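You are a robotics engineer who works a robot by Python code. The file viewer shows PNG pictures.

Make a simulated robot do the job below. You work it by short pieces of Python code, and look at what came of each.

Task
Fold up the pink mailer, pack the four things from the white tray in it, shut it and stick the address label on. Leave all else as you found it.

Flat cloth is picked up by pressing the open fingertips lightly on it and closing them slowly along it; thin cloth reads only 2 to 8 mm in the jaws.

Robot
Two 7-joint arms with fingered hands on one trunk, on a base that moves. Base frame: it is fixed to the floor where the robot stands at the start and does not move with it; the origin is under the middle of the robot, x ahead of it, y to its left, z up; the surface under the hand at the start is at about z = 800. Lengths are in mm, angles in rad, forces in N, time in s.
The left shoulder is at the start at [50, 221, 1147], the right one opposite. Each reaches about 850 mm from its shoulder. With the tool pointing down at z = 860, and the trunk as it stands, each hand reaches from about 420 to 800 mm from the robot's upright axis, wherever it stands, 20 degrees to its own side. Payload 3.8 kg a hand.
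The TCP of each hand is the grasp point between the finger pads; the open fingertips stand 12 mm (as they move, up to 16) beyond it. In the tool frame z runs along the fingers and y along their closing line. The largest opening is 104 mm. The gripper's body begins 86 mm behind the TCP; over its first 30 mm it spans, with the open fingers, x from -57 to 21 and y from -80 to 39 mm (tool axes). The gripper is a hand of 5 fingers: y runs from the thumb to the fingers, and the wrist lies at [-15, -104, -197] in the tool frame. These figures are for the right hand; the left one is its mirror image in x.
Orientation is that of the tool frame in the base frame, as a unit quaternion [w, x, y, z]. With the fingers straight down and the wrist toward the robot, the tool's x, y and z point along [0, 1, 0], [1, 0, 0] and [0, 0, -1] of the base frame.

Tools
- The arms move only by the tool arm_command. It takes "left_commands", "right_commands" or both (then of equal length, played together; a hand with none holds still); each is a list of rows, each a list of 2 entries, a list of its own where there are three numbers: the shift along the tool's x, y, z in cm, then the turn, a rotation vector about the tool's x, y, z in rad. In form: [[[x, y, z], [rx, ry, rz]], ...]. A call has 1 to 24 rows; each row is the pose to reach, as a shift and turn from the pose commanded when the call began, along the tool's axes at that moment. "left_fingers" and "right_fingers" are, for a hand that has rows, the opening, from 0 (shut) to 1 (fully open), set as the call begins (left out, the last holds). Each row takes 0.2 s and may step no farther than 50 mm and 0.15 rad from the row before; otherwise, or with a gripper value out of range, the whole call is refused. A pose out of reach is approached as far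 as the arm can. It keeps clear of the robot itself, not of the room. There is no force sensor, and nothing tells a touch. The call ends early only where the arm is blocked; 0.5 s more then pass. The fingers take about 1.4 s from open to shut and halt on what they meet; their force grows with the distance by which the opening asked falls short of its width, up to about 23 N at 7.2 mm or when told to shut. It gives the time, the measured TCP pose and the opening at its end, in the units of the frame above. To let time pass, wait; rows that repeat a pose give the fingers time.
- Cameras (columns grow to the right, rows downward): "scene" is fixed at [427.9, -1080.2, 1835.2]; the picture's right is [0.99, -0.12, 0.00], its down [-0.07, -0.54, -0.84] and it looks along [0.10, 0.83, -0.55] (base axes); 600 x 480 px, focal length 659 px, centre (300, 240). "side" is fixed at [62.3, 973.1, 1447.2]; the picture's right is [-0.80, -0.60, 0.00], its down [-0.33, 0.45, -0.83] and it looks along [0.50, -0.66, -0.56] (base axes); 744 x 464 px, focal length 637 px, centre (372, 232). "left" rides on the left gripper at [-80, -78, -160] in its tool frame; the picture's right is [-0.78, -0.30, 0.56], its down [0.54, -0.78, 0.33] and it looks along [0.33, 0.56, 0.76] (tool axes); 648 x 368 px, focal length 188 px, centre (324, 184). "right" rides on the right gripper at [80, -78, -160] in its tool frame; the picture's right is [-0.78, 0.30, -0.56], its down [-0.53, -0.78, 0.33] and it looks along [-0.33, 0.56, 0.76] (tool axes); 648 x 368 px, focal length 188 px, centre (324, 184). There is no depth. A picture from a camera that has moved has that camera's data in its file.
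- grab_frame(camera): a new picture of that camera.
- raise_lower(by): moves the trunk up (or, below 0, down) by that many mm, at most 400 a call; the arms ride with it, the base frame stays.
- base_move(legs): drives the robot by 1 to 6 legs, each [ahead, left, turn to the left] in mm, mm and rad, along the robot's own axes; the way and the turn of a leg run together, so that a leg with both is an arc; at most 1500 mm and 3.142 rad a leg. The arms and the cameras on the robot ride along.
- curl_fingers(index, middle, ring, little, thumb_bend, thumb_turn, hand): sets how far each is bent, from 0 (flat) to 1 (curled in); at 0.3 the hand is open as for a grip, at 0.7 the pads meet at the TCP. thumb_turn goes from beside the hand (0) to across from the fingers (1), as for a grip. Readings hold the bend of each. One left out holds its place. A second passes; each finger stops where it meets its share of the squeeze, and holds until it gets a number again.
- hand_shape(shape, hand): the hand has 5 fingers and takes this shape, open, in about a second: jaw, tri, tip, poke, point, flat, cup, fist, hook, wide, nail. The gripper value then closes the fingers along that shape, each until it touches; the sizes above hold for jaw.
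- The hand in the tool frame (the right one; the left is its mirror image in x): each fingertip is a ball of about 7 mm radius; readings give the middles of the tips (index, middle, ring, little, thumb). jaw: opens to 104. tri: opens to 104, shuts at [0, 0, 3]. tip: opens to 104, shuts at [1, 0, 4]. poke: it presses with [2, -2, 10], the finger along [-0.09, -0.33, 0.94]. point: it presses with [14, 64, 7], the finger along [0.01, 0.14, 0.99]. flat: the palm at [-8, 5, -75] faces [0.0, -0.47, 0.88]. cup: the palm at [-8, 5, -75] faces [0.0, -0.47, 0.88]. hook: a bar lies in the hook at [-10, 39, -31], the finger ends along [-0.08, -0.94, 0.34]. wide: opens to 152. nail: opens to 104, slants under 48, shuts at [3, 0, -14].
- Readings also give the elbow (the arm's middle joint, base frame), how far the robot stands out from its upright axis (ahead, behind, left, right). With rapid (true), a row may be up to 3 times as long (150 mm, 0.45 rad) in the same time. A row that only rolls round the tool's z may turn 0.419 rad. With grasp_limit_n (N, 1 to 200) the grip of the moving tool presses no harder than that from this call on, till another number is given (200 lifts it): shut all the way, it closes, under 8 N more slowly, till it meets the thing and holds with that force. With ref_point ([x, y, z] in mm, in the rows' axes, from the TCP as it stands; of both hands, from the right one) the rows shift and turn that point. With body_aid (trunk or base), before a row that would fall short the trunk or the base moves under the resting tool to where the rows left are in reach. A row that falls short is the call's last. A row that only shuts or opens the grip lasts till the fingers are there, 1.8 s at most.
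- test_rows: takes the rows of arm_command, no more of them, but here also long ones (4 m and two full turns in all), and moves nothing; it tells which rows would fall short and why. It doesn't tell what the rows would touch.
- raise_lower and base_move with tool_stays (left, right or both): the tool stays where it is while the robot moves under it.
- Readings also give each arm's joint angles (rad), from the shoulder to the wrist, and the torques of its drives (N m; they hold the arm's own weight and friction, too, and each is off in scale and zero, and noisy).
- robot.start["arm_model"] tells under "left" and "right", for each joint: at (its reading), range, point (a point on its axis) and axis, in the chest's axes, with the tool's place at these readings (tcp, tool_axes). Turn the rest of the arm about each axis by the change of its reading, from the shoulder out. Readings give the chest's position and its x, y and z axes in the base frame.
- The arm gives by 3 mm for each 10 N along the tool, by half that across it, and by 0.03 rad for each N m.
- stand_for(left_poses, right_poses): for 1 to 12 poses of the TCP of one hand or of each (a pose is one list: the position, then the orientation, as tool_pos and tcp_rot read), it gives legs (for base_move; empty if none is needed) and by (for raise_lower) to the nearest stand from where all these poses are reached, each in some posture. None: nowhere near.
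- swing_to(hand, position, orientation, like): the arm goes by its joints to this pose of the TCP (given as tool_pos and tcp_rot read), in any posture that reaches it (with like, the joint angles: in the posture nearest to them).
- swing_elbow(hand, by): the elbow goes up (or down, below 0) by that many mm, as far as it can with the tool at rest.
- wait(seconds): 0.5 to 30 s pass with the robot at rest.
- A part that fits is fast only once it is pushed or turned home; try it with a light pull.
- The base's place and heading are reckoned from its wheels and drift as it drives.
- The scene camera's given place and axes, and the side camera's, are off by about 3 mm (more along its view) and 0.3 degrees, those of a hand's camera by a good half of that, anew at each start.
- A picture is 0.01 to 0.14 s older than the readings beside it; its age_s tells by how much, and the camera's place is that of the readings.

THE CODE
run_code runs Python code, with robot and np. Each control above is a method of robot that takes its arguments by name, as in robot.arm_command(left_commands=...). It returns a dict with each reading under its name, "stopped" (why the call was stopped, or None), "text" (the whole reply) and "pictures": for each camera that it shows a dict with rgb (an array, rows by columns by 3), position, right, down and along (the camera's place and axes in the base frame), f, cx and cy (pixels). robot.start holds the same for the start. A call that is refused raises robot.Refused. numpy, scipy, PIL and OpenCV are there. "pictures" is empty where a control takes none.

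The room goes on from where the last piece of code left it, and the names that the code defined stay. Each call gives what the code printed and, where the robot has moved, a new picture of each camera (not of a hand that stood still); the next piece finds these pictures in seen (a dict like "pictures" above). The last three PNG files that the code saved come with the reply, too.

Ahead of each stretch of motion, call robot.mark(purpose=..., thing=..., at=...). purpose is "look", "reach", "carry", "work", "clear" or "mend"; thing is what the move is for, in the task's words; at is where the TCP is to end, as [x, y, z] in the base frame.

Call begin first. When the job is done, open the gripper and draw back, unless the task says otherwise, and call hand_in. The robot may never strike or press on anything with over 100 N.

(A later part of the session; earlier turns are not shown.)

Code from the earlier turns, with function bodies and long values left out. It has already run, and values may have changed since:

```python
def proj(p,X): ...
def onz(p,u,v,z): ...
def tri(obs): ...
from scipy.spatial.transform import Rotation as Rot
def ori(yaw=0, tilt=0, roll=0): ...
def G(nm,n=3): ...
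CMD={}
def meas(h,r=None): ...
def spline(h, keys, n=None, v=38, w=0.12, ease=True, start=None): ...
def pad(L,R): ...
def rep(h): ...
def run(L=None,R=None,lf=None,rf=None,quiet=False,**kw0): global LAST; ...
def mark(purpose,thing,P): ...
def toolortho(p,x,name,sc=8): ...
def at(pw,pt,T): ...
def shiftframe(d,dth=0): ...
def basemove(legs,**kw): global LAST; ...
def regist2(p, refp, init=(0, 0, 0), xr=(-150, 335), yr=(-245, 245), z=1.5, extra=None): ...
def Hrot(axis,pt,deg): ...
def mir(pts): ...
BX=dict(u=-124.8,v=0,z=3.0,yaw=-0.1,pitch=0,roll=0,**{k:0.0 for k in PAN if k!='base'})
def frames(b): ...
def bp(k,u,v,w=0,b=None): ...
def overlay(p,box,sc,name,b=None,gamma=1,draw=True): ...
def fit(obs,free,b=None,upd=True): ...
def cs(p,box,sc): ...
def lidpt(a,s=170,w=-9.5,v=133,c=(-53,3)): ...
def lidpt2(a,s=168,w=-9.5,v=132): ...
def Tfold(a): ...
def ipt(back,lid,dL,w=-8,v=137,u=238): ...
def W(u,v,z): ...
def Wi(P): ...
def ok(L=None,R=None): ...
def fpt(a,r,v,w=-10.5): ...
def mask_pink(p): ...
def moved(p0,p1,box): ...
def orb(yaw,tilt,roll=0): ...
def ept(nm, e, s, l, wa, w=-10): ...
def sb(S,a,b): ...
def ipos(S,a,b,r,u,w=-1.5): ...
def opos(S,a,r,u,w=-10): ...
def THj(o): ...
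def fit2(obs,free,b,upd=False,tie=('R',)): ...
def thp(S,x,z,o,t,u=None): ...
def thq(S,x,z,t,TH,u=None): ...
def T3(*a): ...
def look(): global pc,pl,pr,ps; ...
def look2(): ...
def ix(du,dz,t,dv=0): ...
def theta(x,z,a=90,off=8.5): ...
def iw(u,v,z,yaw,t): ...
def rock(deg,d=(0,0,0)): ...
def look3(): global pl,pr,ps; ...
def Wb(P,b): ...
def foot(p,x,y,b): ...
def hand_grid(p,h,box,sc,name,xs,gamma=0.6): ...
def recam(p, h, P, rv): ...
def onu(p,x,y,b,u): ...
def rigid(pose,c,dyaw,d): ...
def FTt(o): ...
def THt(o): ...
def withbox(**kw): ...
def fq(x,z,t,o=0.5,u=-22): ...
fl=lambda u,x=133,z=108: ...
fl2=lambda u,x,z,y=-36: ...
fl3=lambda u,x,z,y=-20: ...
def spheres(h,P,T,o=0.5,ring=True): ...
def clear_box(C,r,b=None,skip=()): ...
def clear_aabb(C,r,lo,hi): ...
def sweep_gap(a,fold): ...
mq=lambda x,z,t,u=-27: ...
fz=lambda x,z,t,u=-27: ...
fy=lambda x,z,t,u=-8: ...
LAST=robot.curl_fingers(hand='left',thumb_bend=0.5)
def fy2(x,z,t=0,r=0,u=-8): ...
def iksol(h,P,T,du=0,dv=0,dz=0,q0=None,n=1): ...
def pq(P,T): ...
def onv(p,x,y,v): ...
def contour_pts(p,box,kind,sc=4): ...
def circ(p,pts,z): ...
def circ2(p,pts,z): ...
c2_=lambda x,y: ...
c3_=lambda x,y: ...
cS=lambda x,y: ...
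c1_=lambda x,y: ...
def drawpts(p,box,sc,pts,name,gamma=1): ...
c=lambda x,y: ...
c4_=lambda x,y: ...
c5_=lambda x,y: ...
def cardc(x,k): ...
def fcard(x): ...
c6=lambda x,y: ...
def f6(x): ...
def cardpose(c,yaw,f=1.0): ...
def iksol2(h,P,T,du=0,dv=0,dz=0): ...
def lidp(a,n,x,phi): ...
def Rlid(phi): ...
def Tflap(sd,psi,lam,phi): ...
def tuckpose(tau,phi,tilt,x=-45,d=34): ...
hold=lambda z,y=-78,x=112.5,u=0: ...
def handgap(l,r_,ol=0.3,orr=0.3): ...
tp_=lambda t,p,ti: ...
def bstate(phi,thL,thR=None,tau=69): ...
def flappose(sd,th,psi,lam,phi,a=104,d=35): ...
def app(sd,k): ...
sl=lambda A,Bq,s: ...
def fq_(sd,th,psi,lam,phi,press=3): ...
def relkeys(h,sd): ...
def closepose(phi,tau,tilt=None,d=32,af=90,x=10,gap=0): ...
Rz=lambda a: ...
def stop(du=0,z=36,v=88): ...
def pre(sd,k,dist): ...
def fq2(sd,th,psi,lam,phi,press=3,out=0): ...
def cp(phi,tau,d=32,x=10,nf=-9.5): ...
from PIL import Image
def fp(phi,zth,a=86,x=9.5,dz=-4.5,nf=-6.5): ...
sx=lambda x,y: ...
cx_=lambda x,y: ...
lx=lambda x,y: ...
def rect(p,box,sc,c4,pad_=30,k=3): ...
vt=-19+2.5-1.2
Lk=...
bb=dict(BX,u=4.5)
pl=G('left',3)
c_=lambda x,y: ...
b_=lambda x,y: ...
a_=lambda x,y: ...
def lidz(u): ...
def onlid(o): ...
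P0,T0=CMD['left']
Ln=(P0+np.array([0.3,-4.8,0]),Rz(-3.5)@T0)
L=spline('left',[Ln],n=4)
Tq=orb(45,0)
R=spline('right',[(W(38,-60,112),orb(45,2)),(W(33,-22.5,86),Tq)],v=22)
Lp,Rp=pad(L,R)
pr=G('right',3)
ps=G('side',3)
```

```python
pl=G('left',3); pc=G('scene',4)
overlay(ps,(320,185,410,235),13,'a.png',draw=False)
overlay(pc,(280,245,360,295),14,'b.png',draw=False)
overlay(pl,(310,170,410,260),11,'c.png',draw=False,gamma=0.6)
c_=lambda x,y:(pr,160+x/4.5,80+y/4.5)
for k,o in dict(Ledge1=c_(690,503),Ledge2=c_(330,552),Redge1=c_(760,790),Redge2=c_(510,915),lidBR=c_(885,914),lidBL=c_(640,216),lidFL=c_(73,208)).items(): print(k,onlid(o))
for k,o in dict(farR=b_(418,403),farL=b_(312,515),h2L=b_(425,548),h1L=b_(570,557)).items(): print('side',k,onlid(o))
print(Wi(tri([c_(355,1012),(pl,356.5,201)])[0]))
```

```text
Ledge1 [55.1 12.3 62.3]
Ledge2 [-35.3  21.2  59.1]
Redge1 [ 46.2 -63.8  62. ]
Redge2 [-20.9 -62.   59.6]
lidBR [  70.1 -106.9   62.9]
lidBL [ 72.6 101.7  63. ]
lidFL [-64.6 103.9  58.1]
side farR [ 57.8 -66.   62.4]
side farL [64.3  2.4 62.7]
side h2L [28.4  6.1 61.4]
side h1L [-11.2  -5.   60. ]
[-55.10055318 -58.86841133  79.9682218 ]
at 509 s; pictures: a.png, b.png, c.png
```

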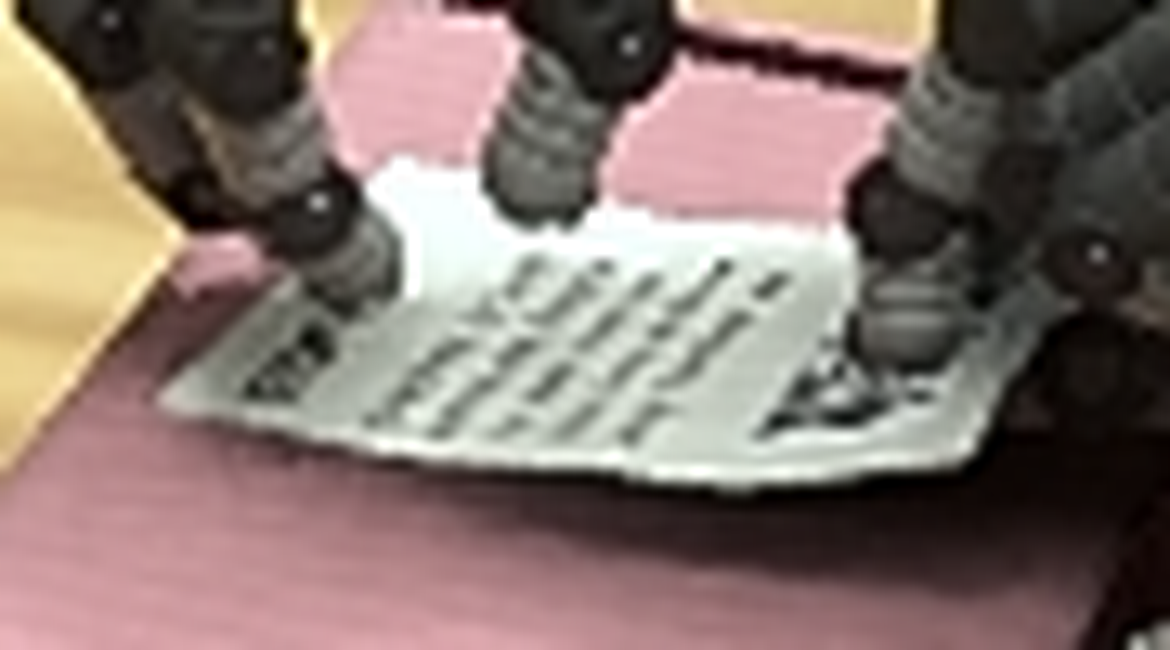

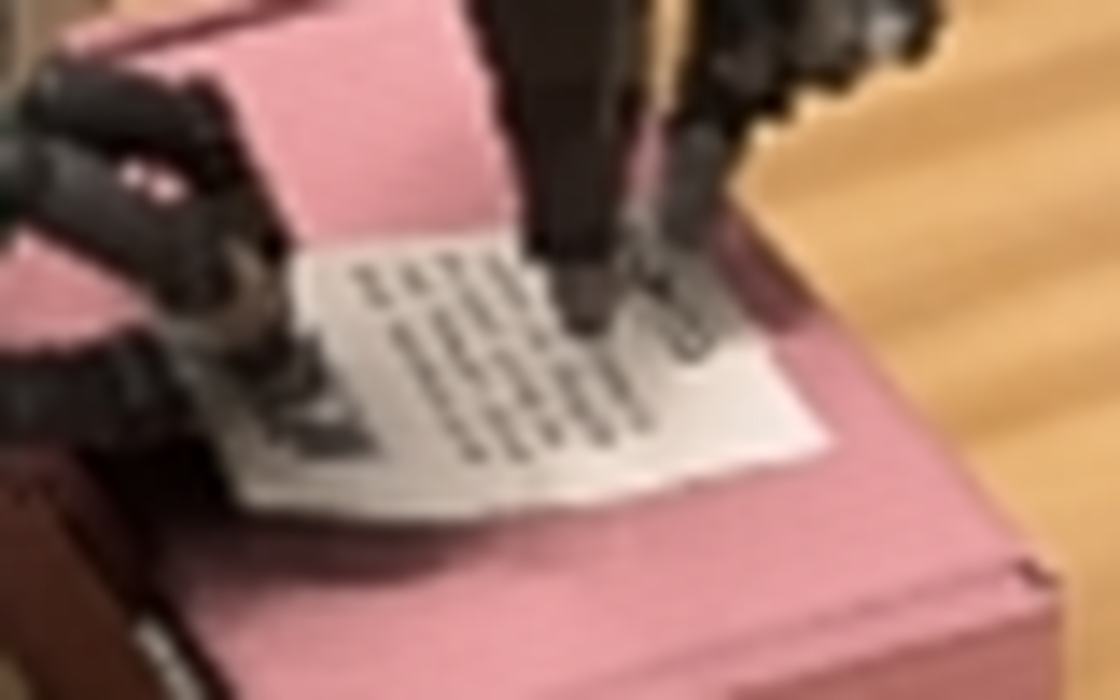

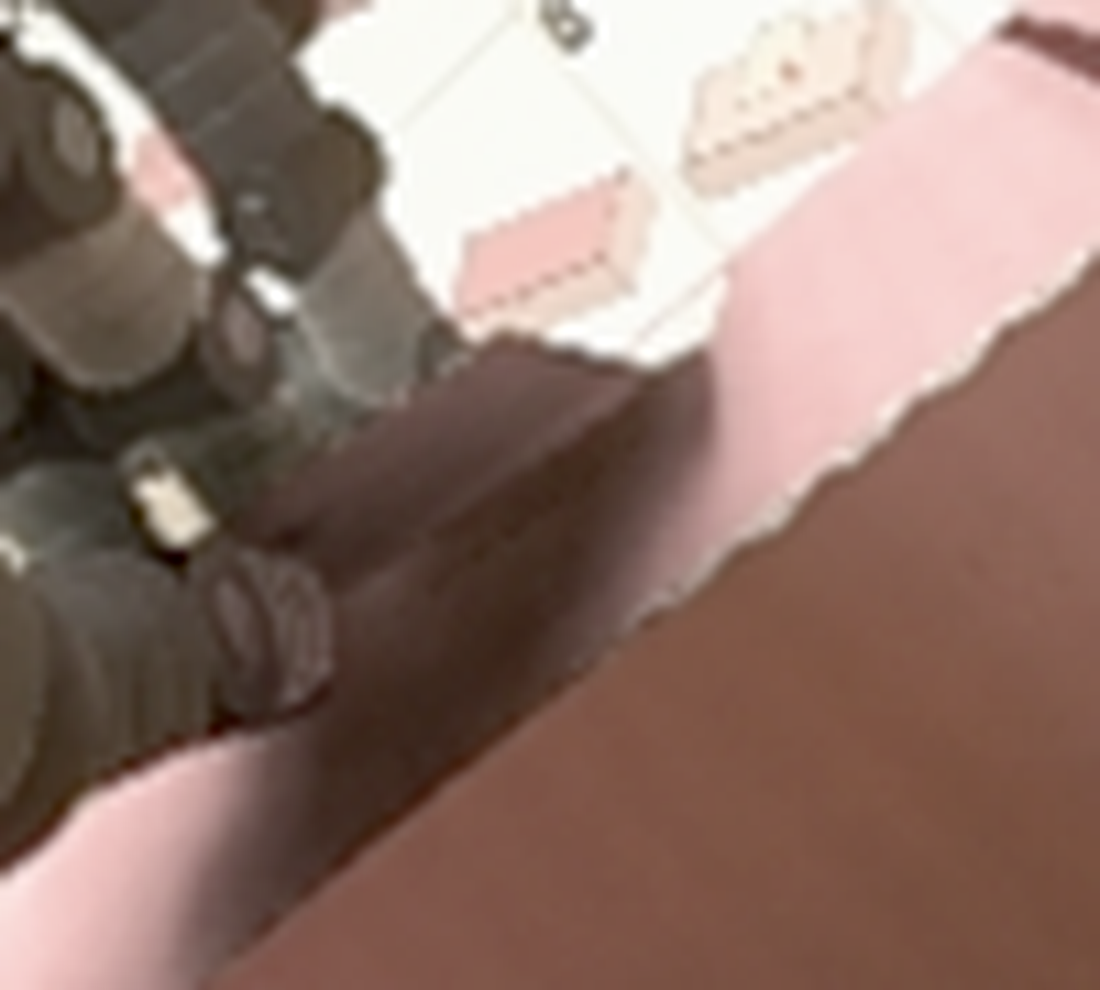

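```python
P0,T0=CMD['left']
Ln=(P0,Rz(0.7)@Rot.from_euler('x',-4,degrees=True).as_matrix()@T0)
L=spline('left',[Ln],n=3)
R=spline('right',[(W(34.5,-22.5,73),Tq),(W(34.5,-22.5,65),Tq)],v=5)
print(len(R))
mark('work','address label',R[-1][0])
t0=np.array(LAST['right_joint torques'])
run(L,R)
print(np.array(LAST['right_joint torques'])-t0)
pr=G('right',3); ps=G('side',3); pl=G('left',3)
overlay(ps,(320,185,410,235),13,'a.png',draw=False)
overlay(pr,(160,80,400,320),4.5,'b.png',draw=False)
overlay(pl,(310,170,410,260),11,'c.png',draw=False,gamma=0.6)
```

```text
6
EXTRA ["left joints allow a turn about the tool's z of: [1.92, -1.92]", "right joints allow a turn about the tool's z of: [1.571, -0.349]"]
left P [-33.  -21.5  84.4] err [-0.2  1.6 -0.1] rot [-0.     0.002 -0.004] w 0.0 elbow [-345.  281.  253.]
   q [1.026, 0.314, -1.791, 1.445, -0.796, -1.332, 1.936] tau [14.02, -2.28, 3.74, 3.75, -1.7, -0.3, 0.18]
   tips tool [[-9.3, 2.6, 2.5], [10.3, 0.6, 1.8], [24.8, -3.5, -65.7], [37.1, -4.8, -70.5], [-0.3, -9.0, 3.4]]
   index [-30.  -31.   84.3] thumb [-34.8 -20.7  75. ]
right P [ 42.  -21.6  73. ] err [0.1 1.2 8. ] rot [ 0.004 -0.005  0.002] w 17.3 elbow [-298. -267.  337.]
   q [1.326, 0.251, -1.47, 0.859, 1.482, -0.752, -0.257] tau [15.14, 0.63, 3.97, 0.18, -0.14, 0.11, 0.01]
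   tips tool [[7.8, 14.3, 2.6], [-9.0, 15.8, 2.5], [-25.4, -6.9, -55.1], [-35.8, -8.2, -61.7], [0.3, -15.9, 3.6]]
   index [46.5 -6.  70.5] thumb [ 30.6 -32.7  69.3]
[-5.77  1.16 -4.47 -1.3  -0.24 -0.68 -0.19]
at 511 s; pictures: scene, right, left, side, a.png, b.png, c.png
```

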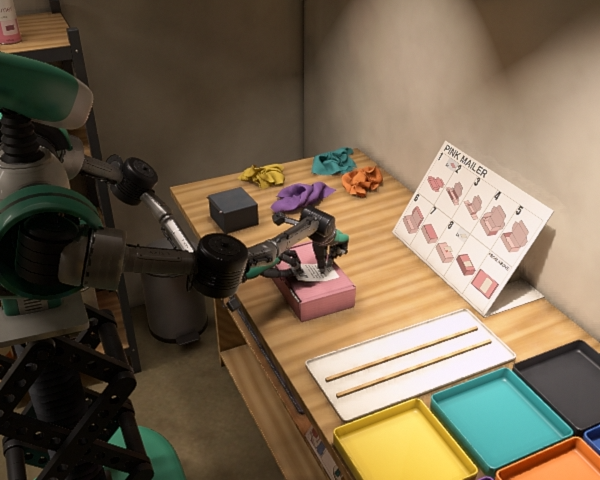

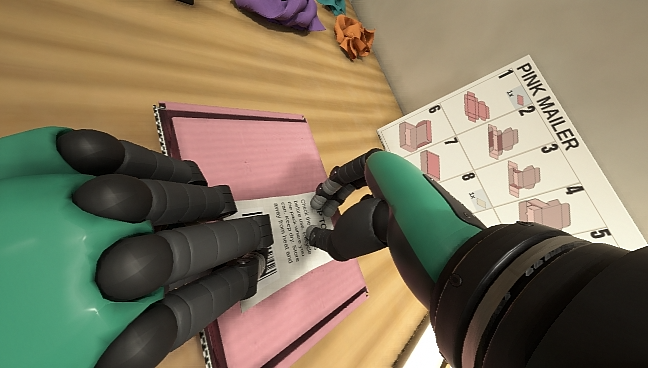

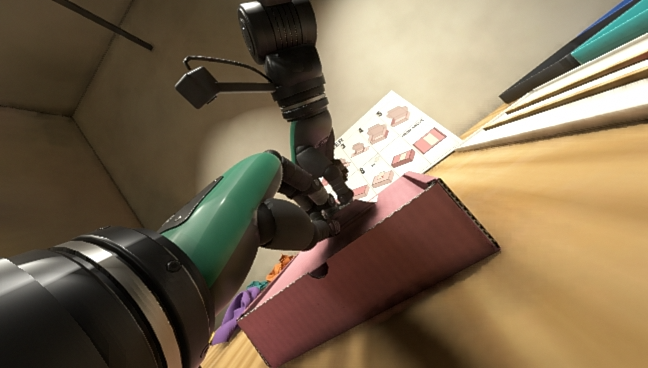

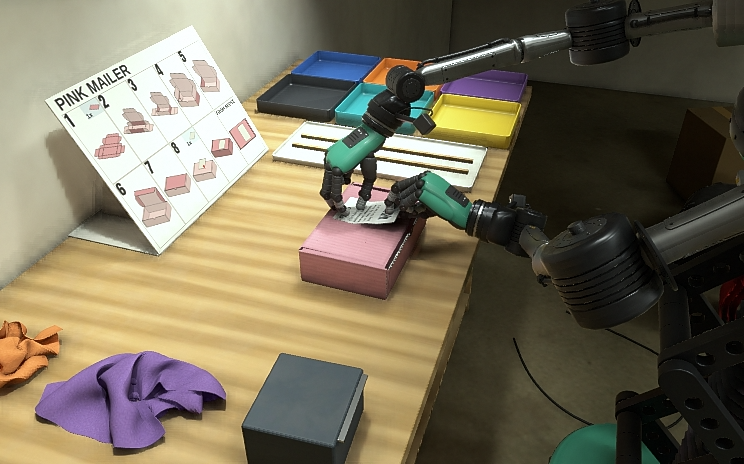

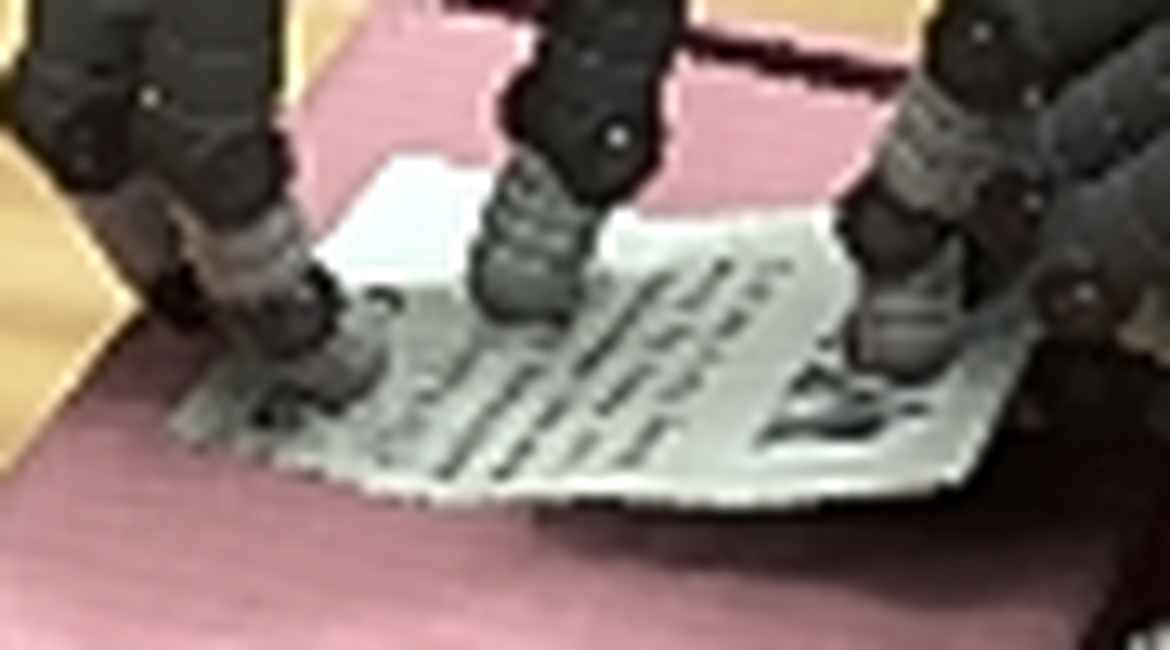

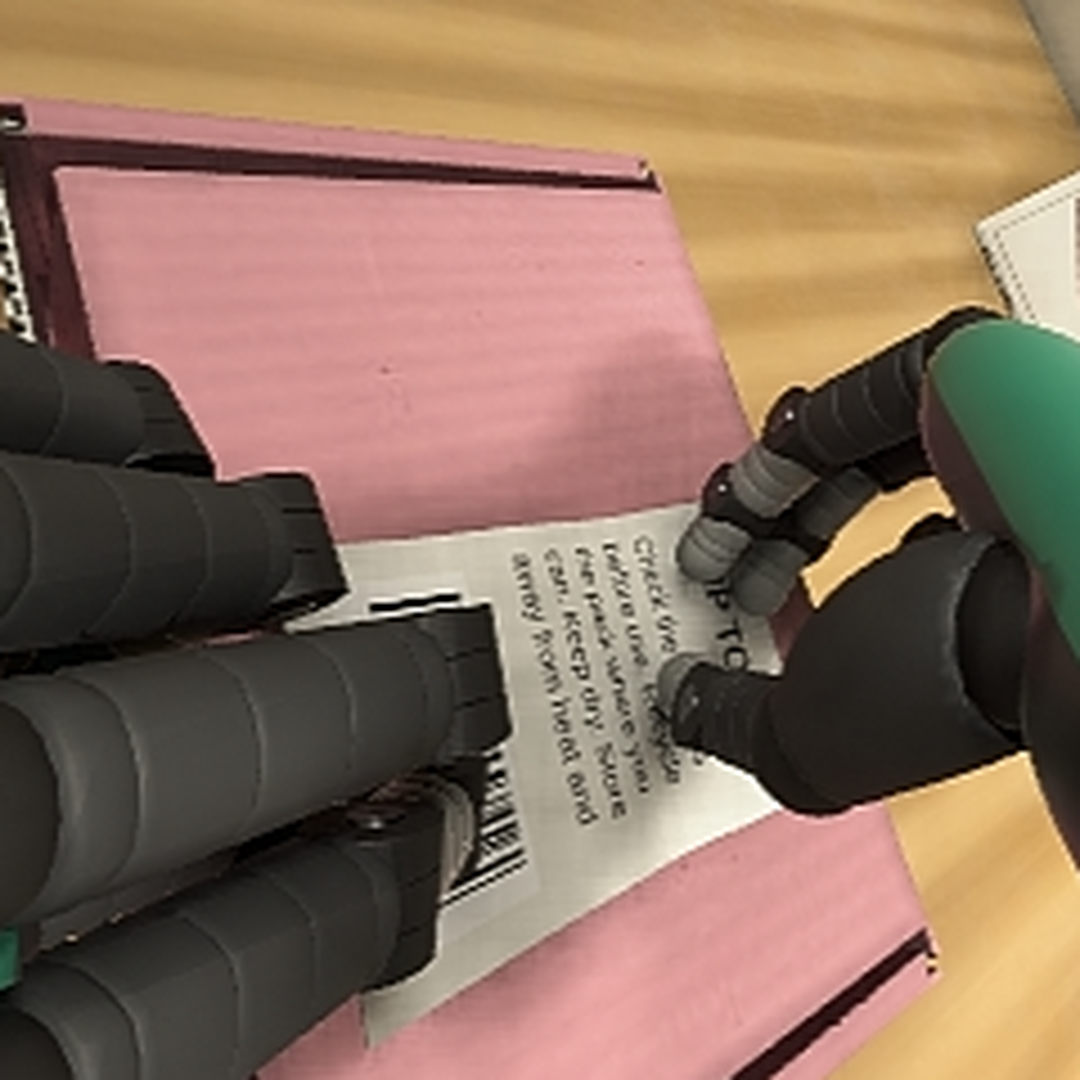

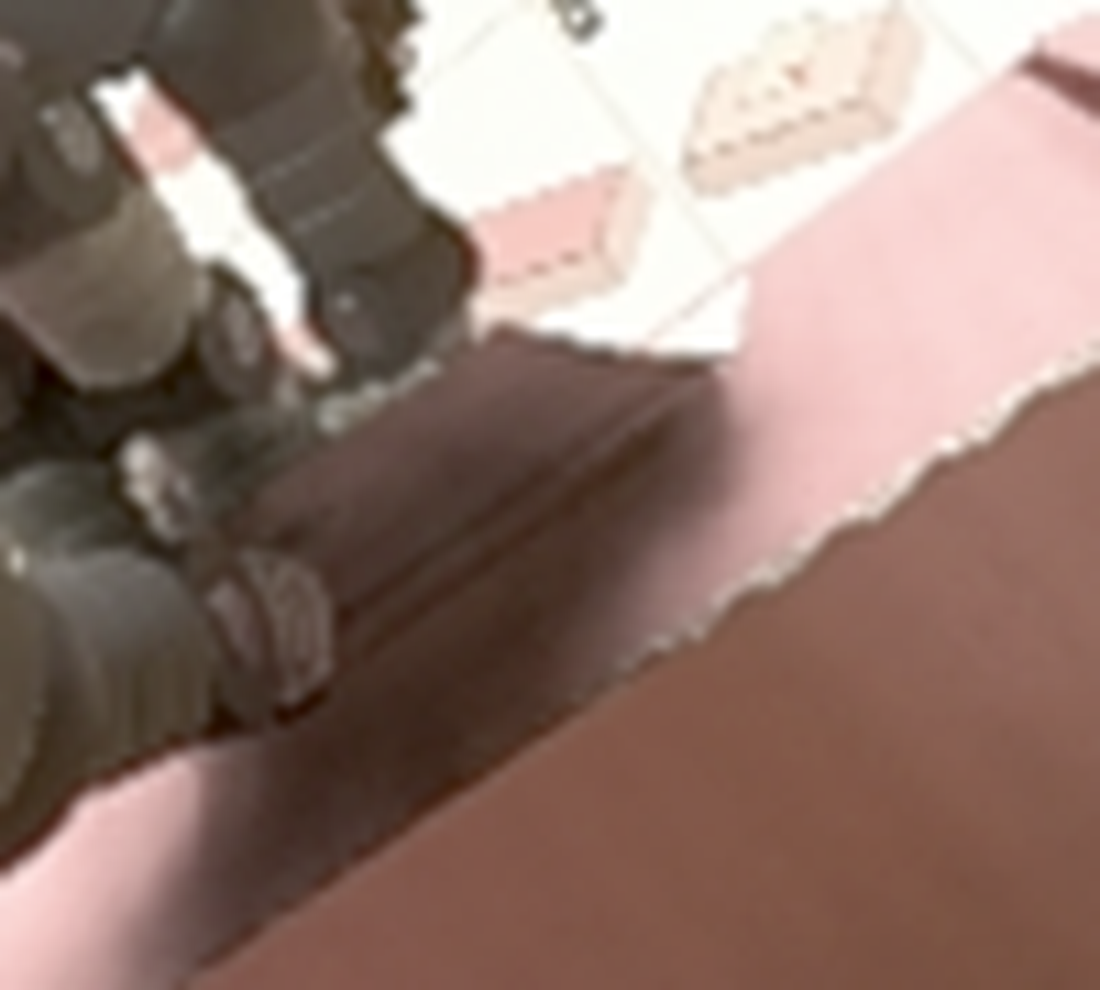

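```python
P0,T0=CMD['left']
y=T0[:,1]
L=[(P0+4*y,T0),(P0+8*y,T0),(P0+9*y+[-5,0,0],T0)]
Te=ori(-12,38)
L+=spline('left',[(P0+9*y+[-34,0,0],T0),(P0+9*y+[-75,15,12],sl(T0,Te,0.1)),(np.array([-175,130,165.]),Te)],v=26,w=0.1,start=L[-1])
print(len(L),ok(L),[round(clear_box(*spheres('left',P,T,0.2),bb)[0],1) for P,T in L],[handgap(l,CMD['right'],0.2,0.15) for l in L])
mark('clear','address label',L[-1][0])
run(L,lf=0.2)
pr=G('right',3); ps=G('side',3); pl=G('left',3)
overlay(ps,(310,180,430,250),10,'a.png',draw=False)
overlay(pr,(160,80,400,368),4,'b.png',draw=False)
Image.fromarray(pl['rgb']).resize((1296,736),Image.LANCZOS).save('c.png')
```

```text
14 True [np.float64(2.2), np.float64(5.5), np.float64(6.5), np.float64(5.9), np.float64(7.2), np.float64(29.8), np.float64(49.9), np.float64(66.7), np.float64(82.8), np.float64(96.3), np.float64(109.0), np.float64(120.3), np.float64(128.6), np.float64(133.2)] [18, 15, 19, 30, 43, 47, 48, 52, 61, 74, 90, 109, 127, 136]
EXTRA ["left joints allow a turn about the tool's z of: [0.873, -1.222]"]
left P [-176.5  132.3  164.8] err [-1.5  2.3 -0.2] rot [-0.003  0.002 -0.001] w 22.2 elbow [-466.  485.  364.]
   q [1.208, 1.237, -1.819, 2.454, -0.464, -1.07, 1.756] tau [8.72, 1.18, 4.02, 3.65, -1.55, -0.16, 0.14]
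   tips tool [[-9.6, 17.6, 3.7], [9.6, 17.7, 4.1], [24.8, -6.9, -53.5], [35.8, -8.2, -62.5], [-0.2, -18.2, 2.9]]
   index [-162.7  119.5  172.7] thumb [-188.9  134.7  151.3]
at 514 s; pictures: scene, left, side, a.png, b.png, c.png
```

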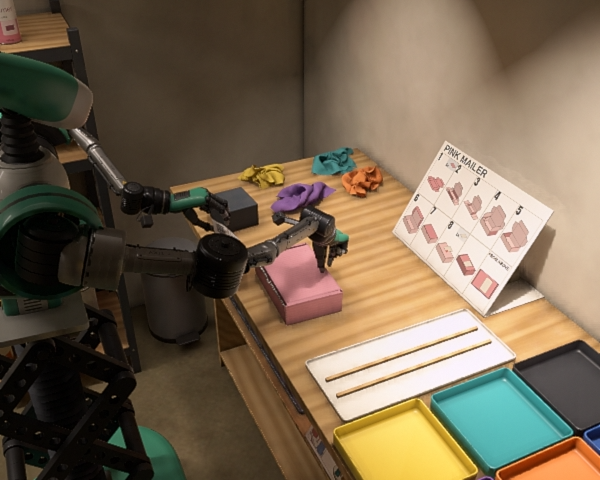

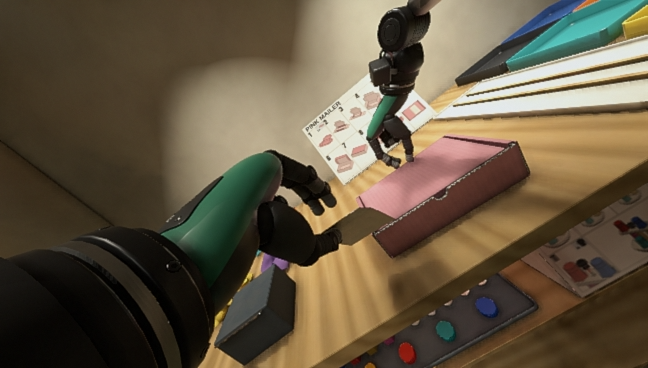

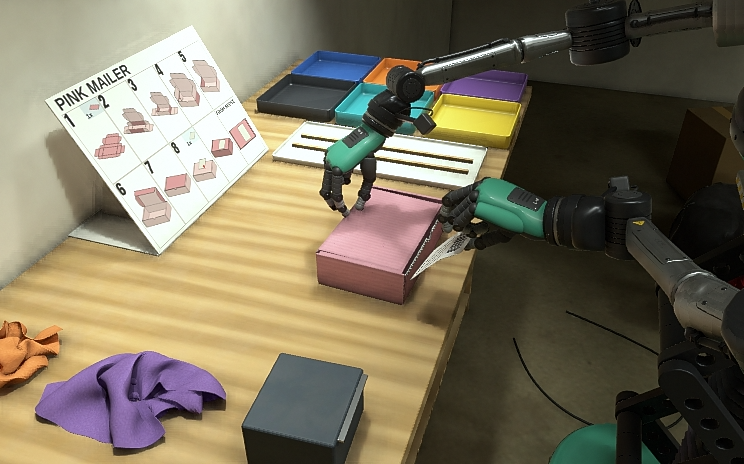

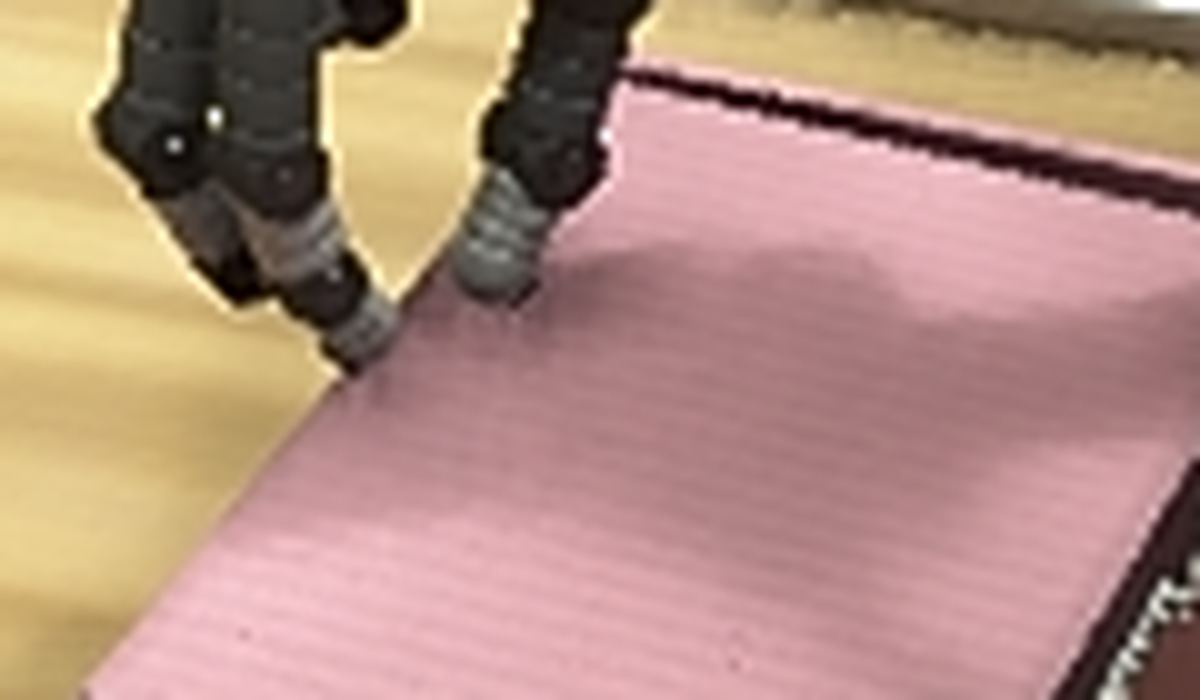

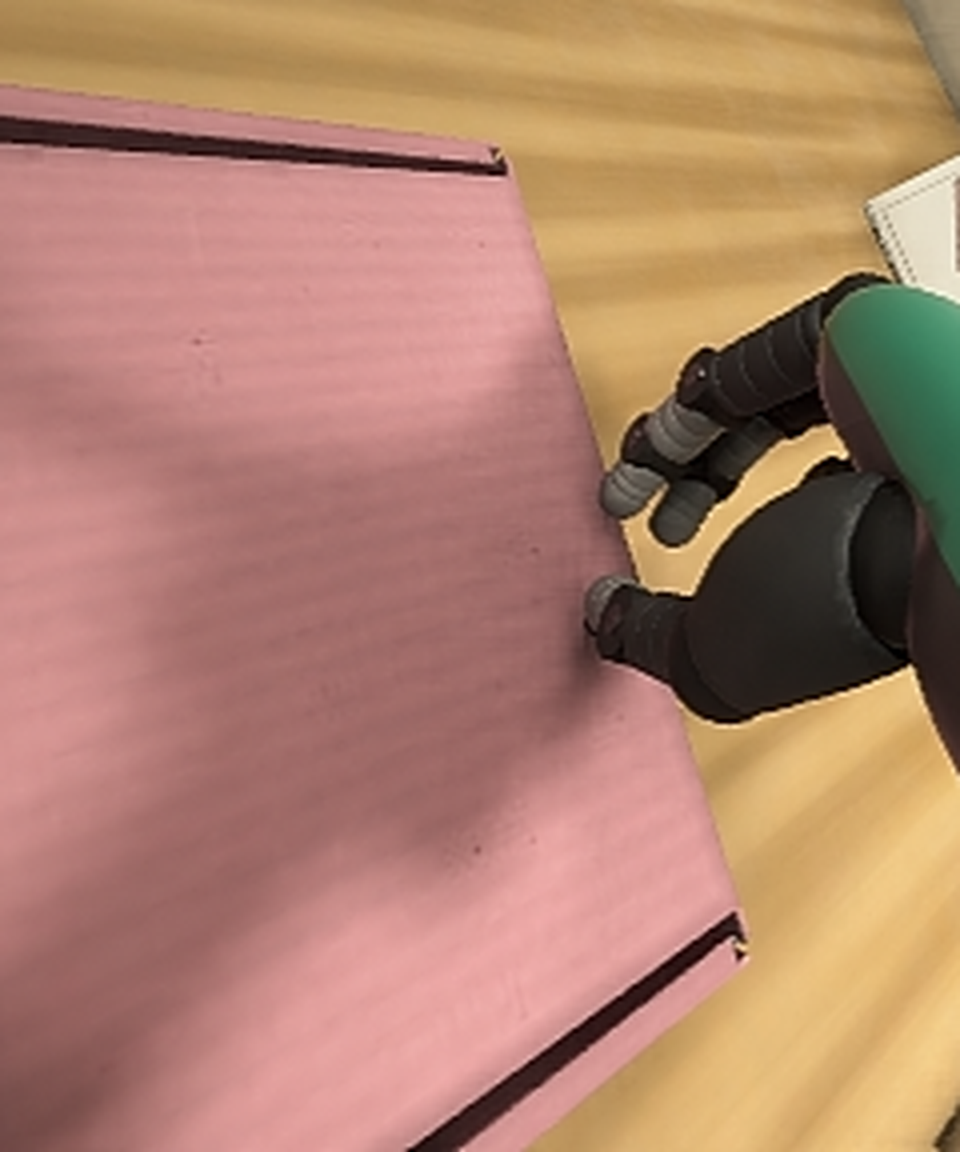

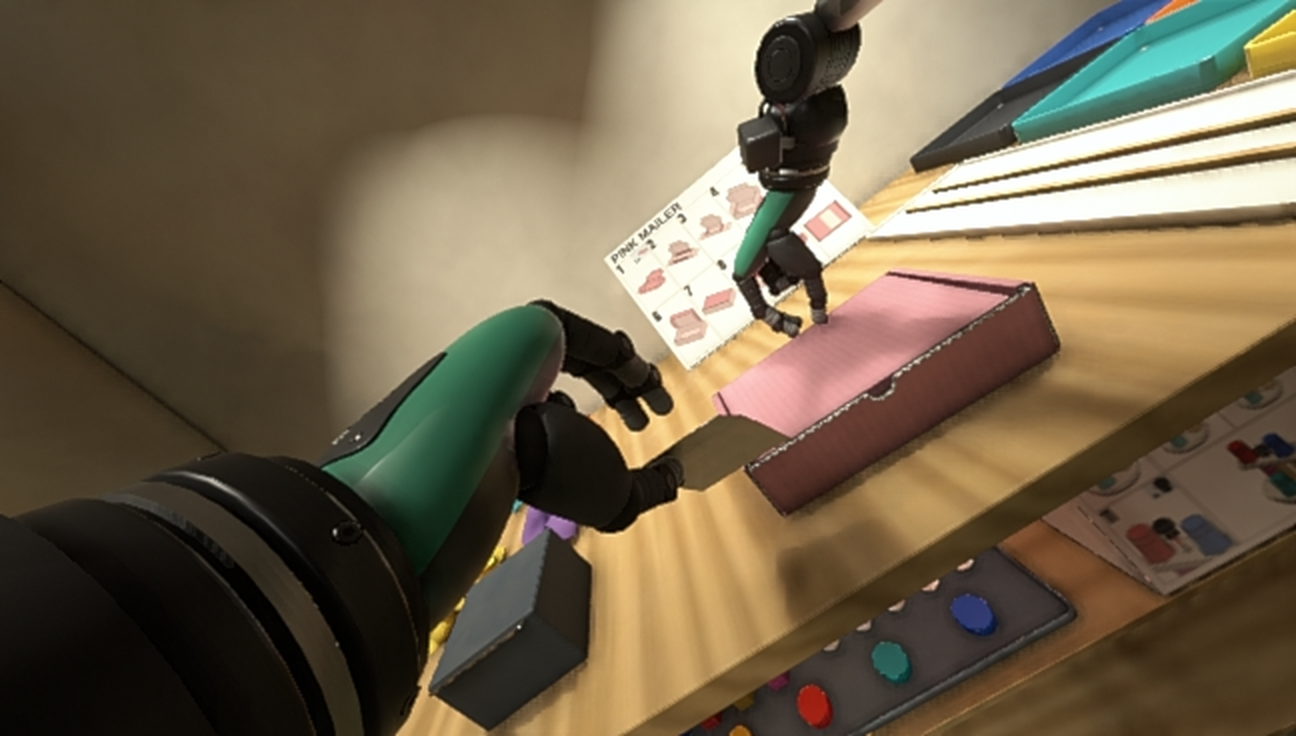

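```python
pl=G('left',6); ps=G('side',6); pc=G('scene',6); pr=G('right',4)
overlay(pl,(300,180,410,270),11,'a.png',draw=False,gamma=0.55)
overlay(ps,(400,190,520,290),10,'b.png',draw=False,gamma=0.7)
overlay(pc,(180,175,260,245),13,'c.png',draw=False,gamma=0.7)
LAST=LAST; rep('right')
for k in LAST:
    if k not in ('pictures','text'): print(k,LAST[k])
```

```text
right P [ 40.8 -19.1  73.4] err [-1.1  3.8  8.4] rot [ 0.007 -0.007  0.002] w 15.2 elbow [-302. -268.  335.]
   q [1.325, 0.253, -1.468, 0.859, 1.484, -0.749, -0.26] tau [14.84, 1.41, 3.1, 0.35, -0.32, -0.29, 0.01]
   tips tool [[8.5, 14.0, 3.9], [-8.9, 15.5, 4.0], [-24.7, -6.1, -56.1], [-35.8, -8.2, -61.7], [0.6, -14.7, 3.3]]
   index [44.7 -3.1 69.6] thumb [ 30.1 -29.1  70. ]
stopped None
time_s 514.1
left_tool_pos [391.0, 332.6, 964.8]
left_tcp_rot [0.219, 0.633, 0.702, 0.24]
left_gripper_width 22.2
left_shape tri
left_bend [0.62, 0.63, 0.95, 0.96, 0.61, 1.0]
left_fingertips [[-9.6, 17.6, 3.7], [9.6, 17.7, 4.1], [24.8, -6.9, -53.5], [35.8, -8.2, -62.5], [-0.2, -18.2, 2.9]]
left_joint angles [1.208, 1.237, -1.819, 2.454, -0.464, -1.07, 1.756]
left_joint torques [8.72, 1.18, 4.02, 3.65, -1.55, -0.16, 0.14]
left_elbow [7.2, 579.0, 1164.3]
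right_tool_pos [644.3, 255.3, 873.4]
right_tcp_rot [0.001, 0.232, 0.973, 0.005]
right_gripper_width 15.2
right_shape tri
right_bend [0.65, 0.65, 0.95, 0.96, 0.64, 1.0]
right_fingertips [[8.5, 14.0, 3.9], [-8.9, 15.5, 4.0], [-24.7, -6.1, -56.1], [-35.8, -8.2, -61.7], [0.6, -14.7, 3.3]]
right_joint angles [1.325, 0.253, -1.468, 0.859, 1.484, -0.749, -0.26]
right_joint torques [14.84, 1.41, 3.1, 0.35, -0.32, -0.29, 0.01]
right_elbow [394.5, -87.0, 1134.6]
left joints allow a turn about the tool's z of [0.873, -1.222]
trunk travel left (down, up) [-296.0, 160.0]
robot x, y, heading [21.5, 72.7, 0.311]
stands out [709.0, 372.0, 552.0, 346.0]
chest position [11.1, 69.7, 1225.0]
chest axes [[0.9496, 0.306, -0.0681], [-0.3068, 0.9518, -0.0002], [0.0647, 0.0211, 0.9977]]
at 514 s; pictures: a.png, b.png, c.png
```

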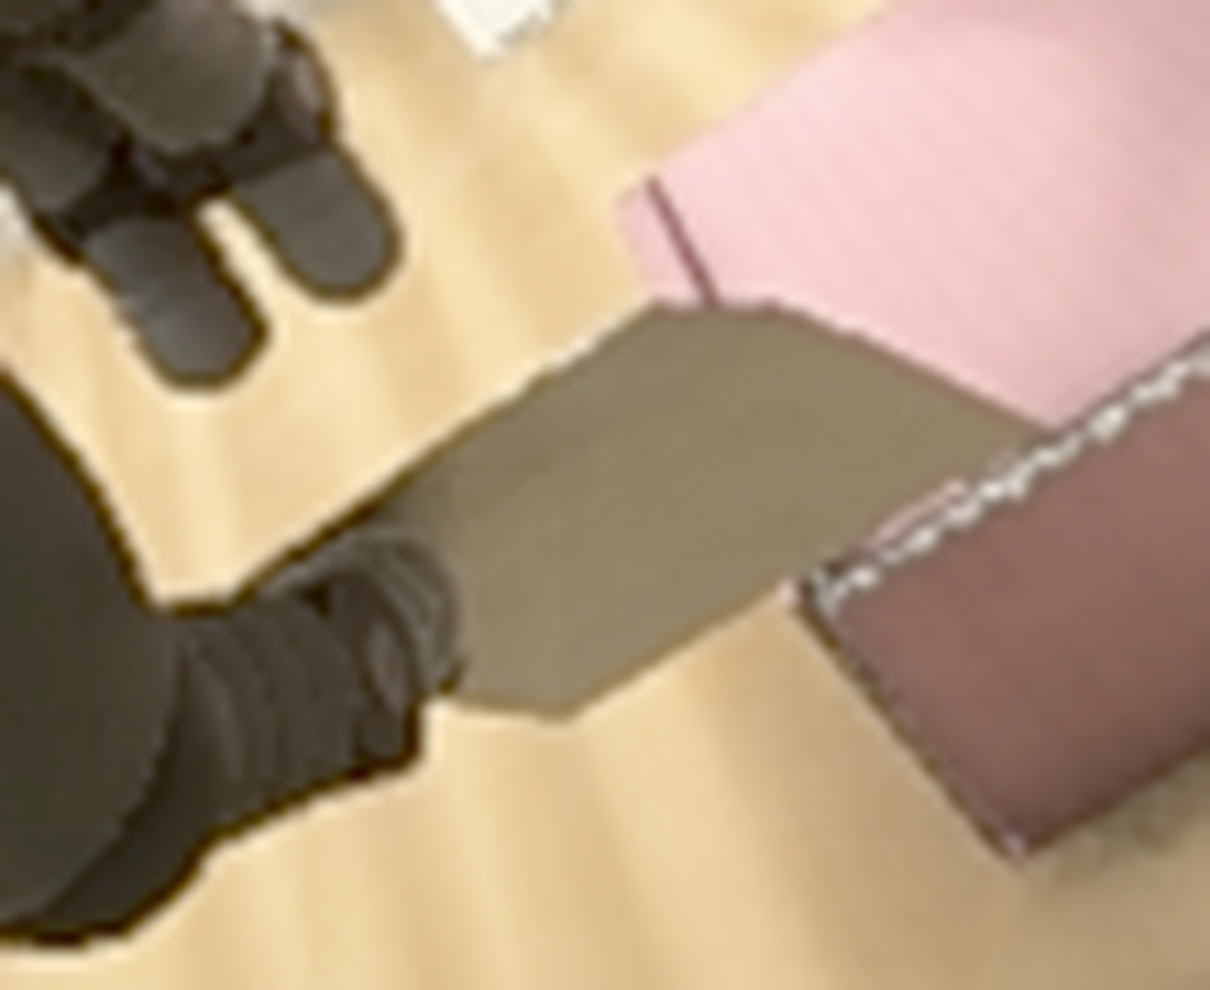

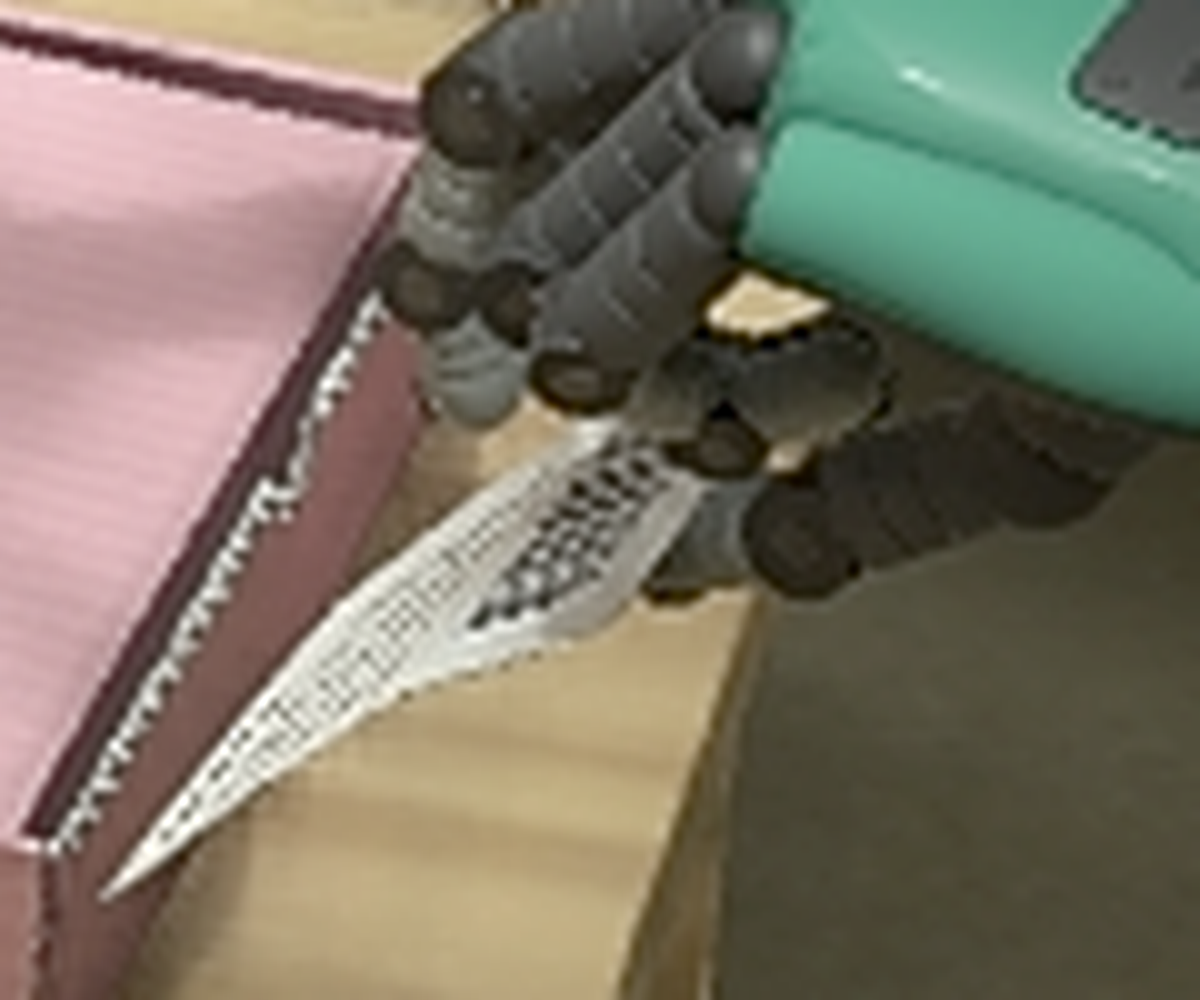

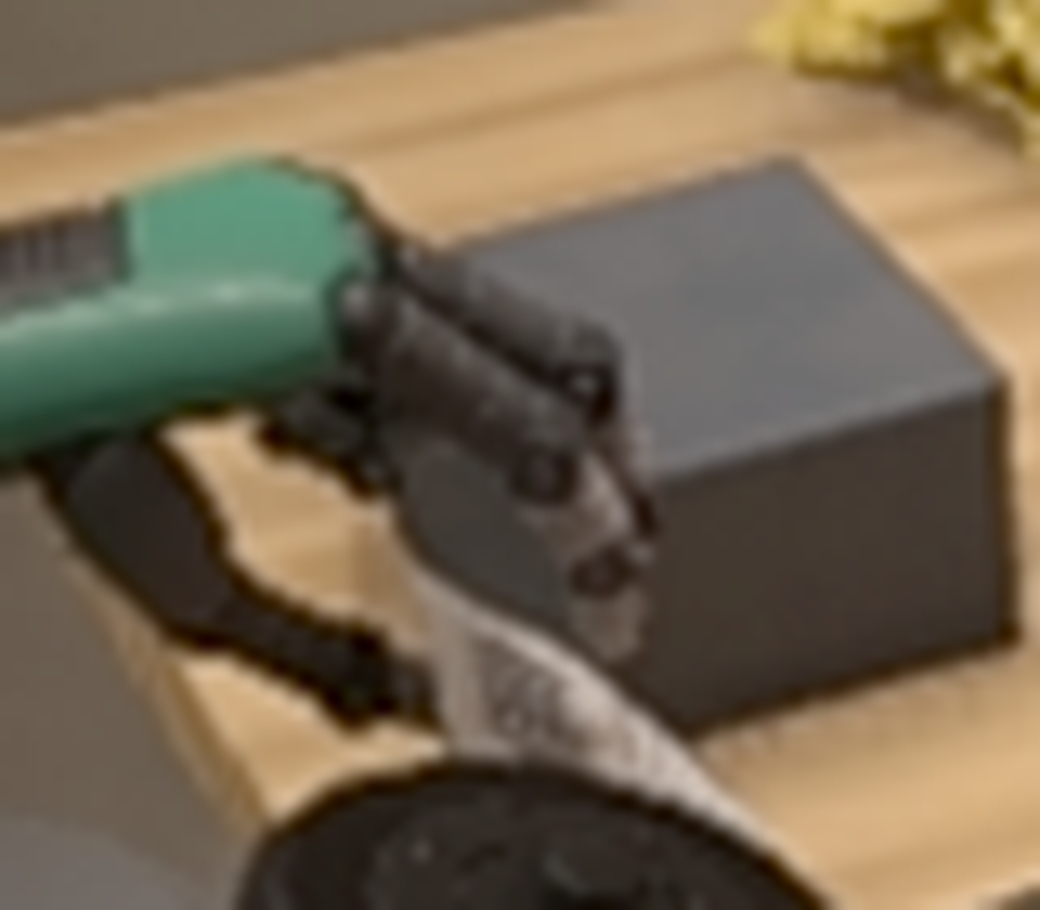

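```python
a_=lambda x,y:(pl,300+x/11,180+y/11); b_=lambda x,y:(ps,400+x/10,190+y/10)
from scipy.optimize import least_squares
Pm,Tm=meas('left')
def labpts(x,P=Pm,T=Tm):
    # x: near-edge centre in tool (3), rotvec (3), hinge angles a1,a2
    R0=T@Rot.from_rotvec(x[3:6]).as_matrix(); c=P+T@x[:3]; out=[]; ang=0
    for i in range(4):
        out.append((c+38*R0[:,0],c-38*R0[:,0]))  # left, right
        if i<3:
            if i>0: ang+=x[5+i]
            c=c+38.3*(np.cos(ang)*R0[:,2]-np.sin(ang)*R0[:,1])
    return np.array(out)
obs=[(0,1,a_(655,300)),(1,1,a_(778,303)),(3,1,a_(1048,430)),(3,0,a_(562,720)),(3,0,b_(100,900)),(0,0,b_(595,632)),(1,0,b_(410,697)),(3,1,b_(345,595))]
def rs(x):
    Q=labpts(x); r=[proj(o[0],Q[i,j])-o[1:] for i,j,o in obs]
    e=proj(pl,Q[0]); d=e[1]-e[0]; n=np.array([-d[1],d[0]])/np.linalg.norm(d)
    return np.r_[np.concatenate(r),(np.array(a_(235,598)[1:])-e[0])@n]
f=least_squares(rs,[0,-12,-12,0,0,0,0.3,0.05]); XL=f.x
print(np.round(XL[:3],1),np.round(np.degrees(XL[3:]),1),np.round(f.fun,1))
print(np.round(labpts(XL),1))
overlay(ps,(300,170,460,320),7,'a.png',draw=False)
overlay(pl,(340,120,550,270),6,'b.png',draw=False)
```

```text
[  0.2 -12.6 -10. ] [-14.1  -3.6  -3.1  -1.4  30.4] [-0.6  0.3  1.1 -0.2 -0.3 -0.9  0.  -0.3  0.4  0.3  1.3  0.2 -1.3  0.1  0.1  1.   0.6]
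[[[-184.1  172.9  161.6]
  [-200.4   98.9  168.2]]

 [[-155.1  164.4  138.2]
  [-171.3   90.4  144.7]]

 [[-125.4  155.9  115.4]
  [-141.7   81.9  122. ]]

 [[-111.5  149.7   80.3]
  [-127.7   75.7   86.9]]]
at 514 s; pictures: a.png, b.png
```

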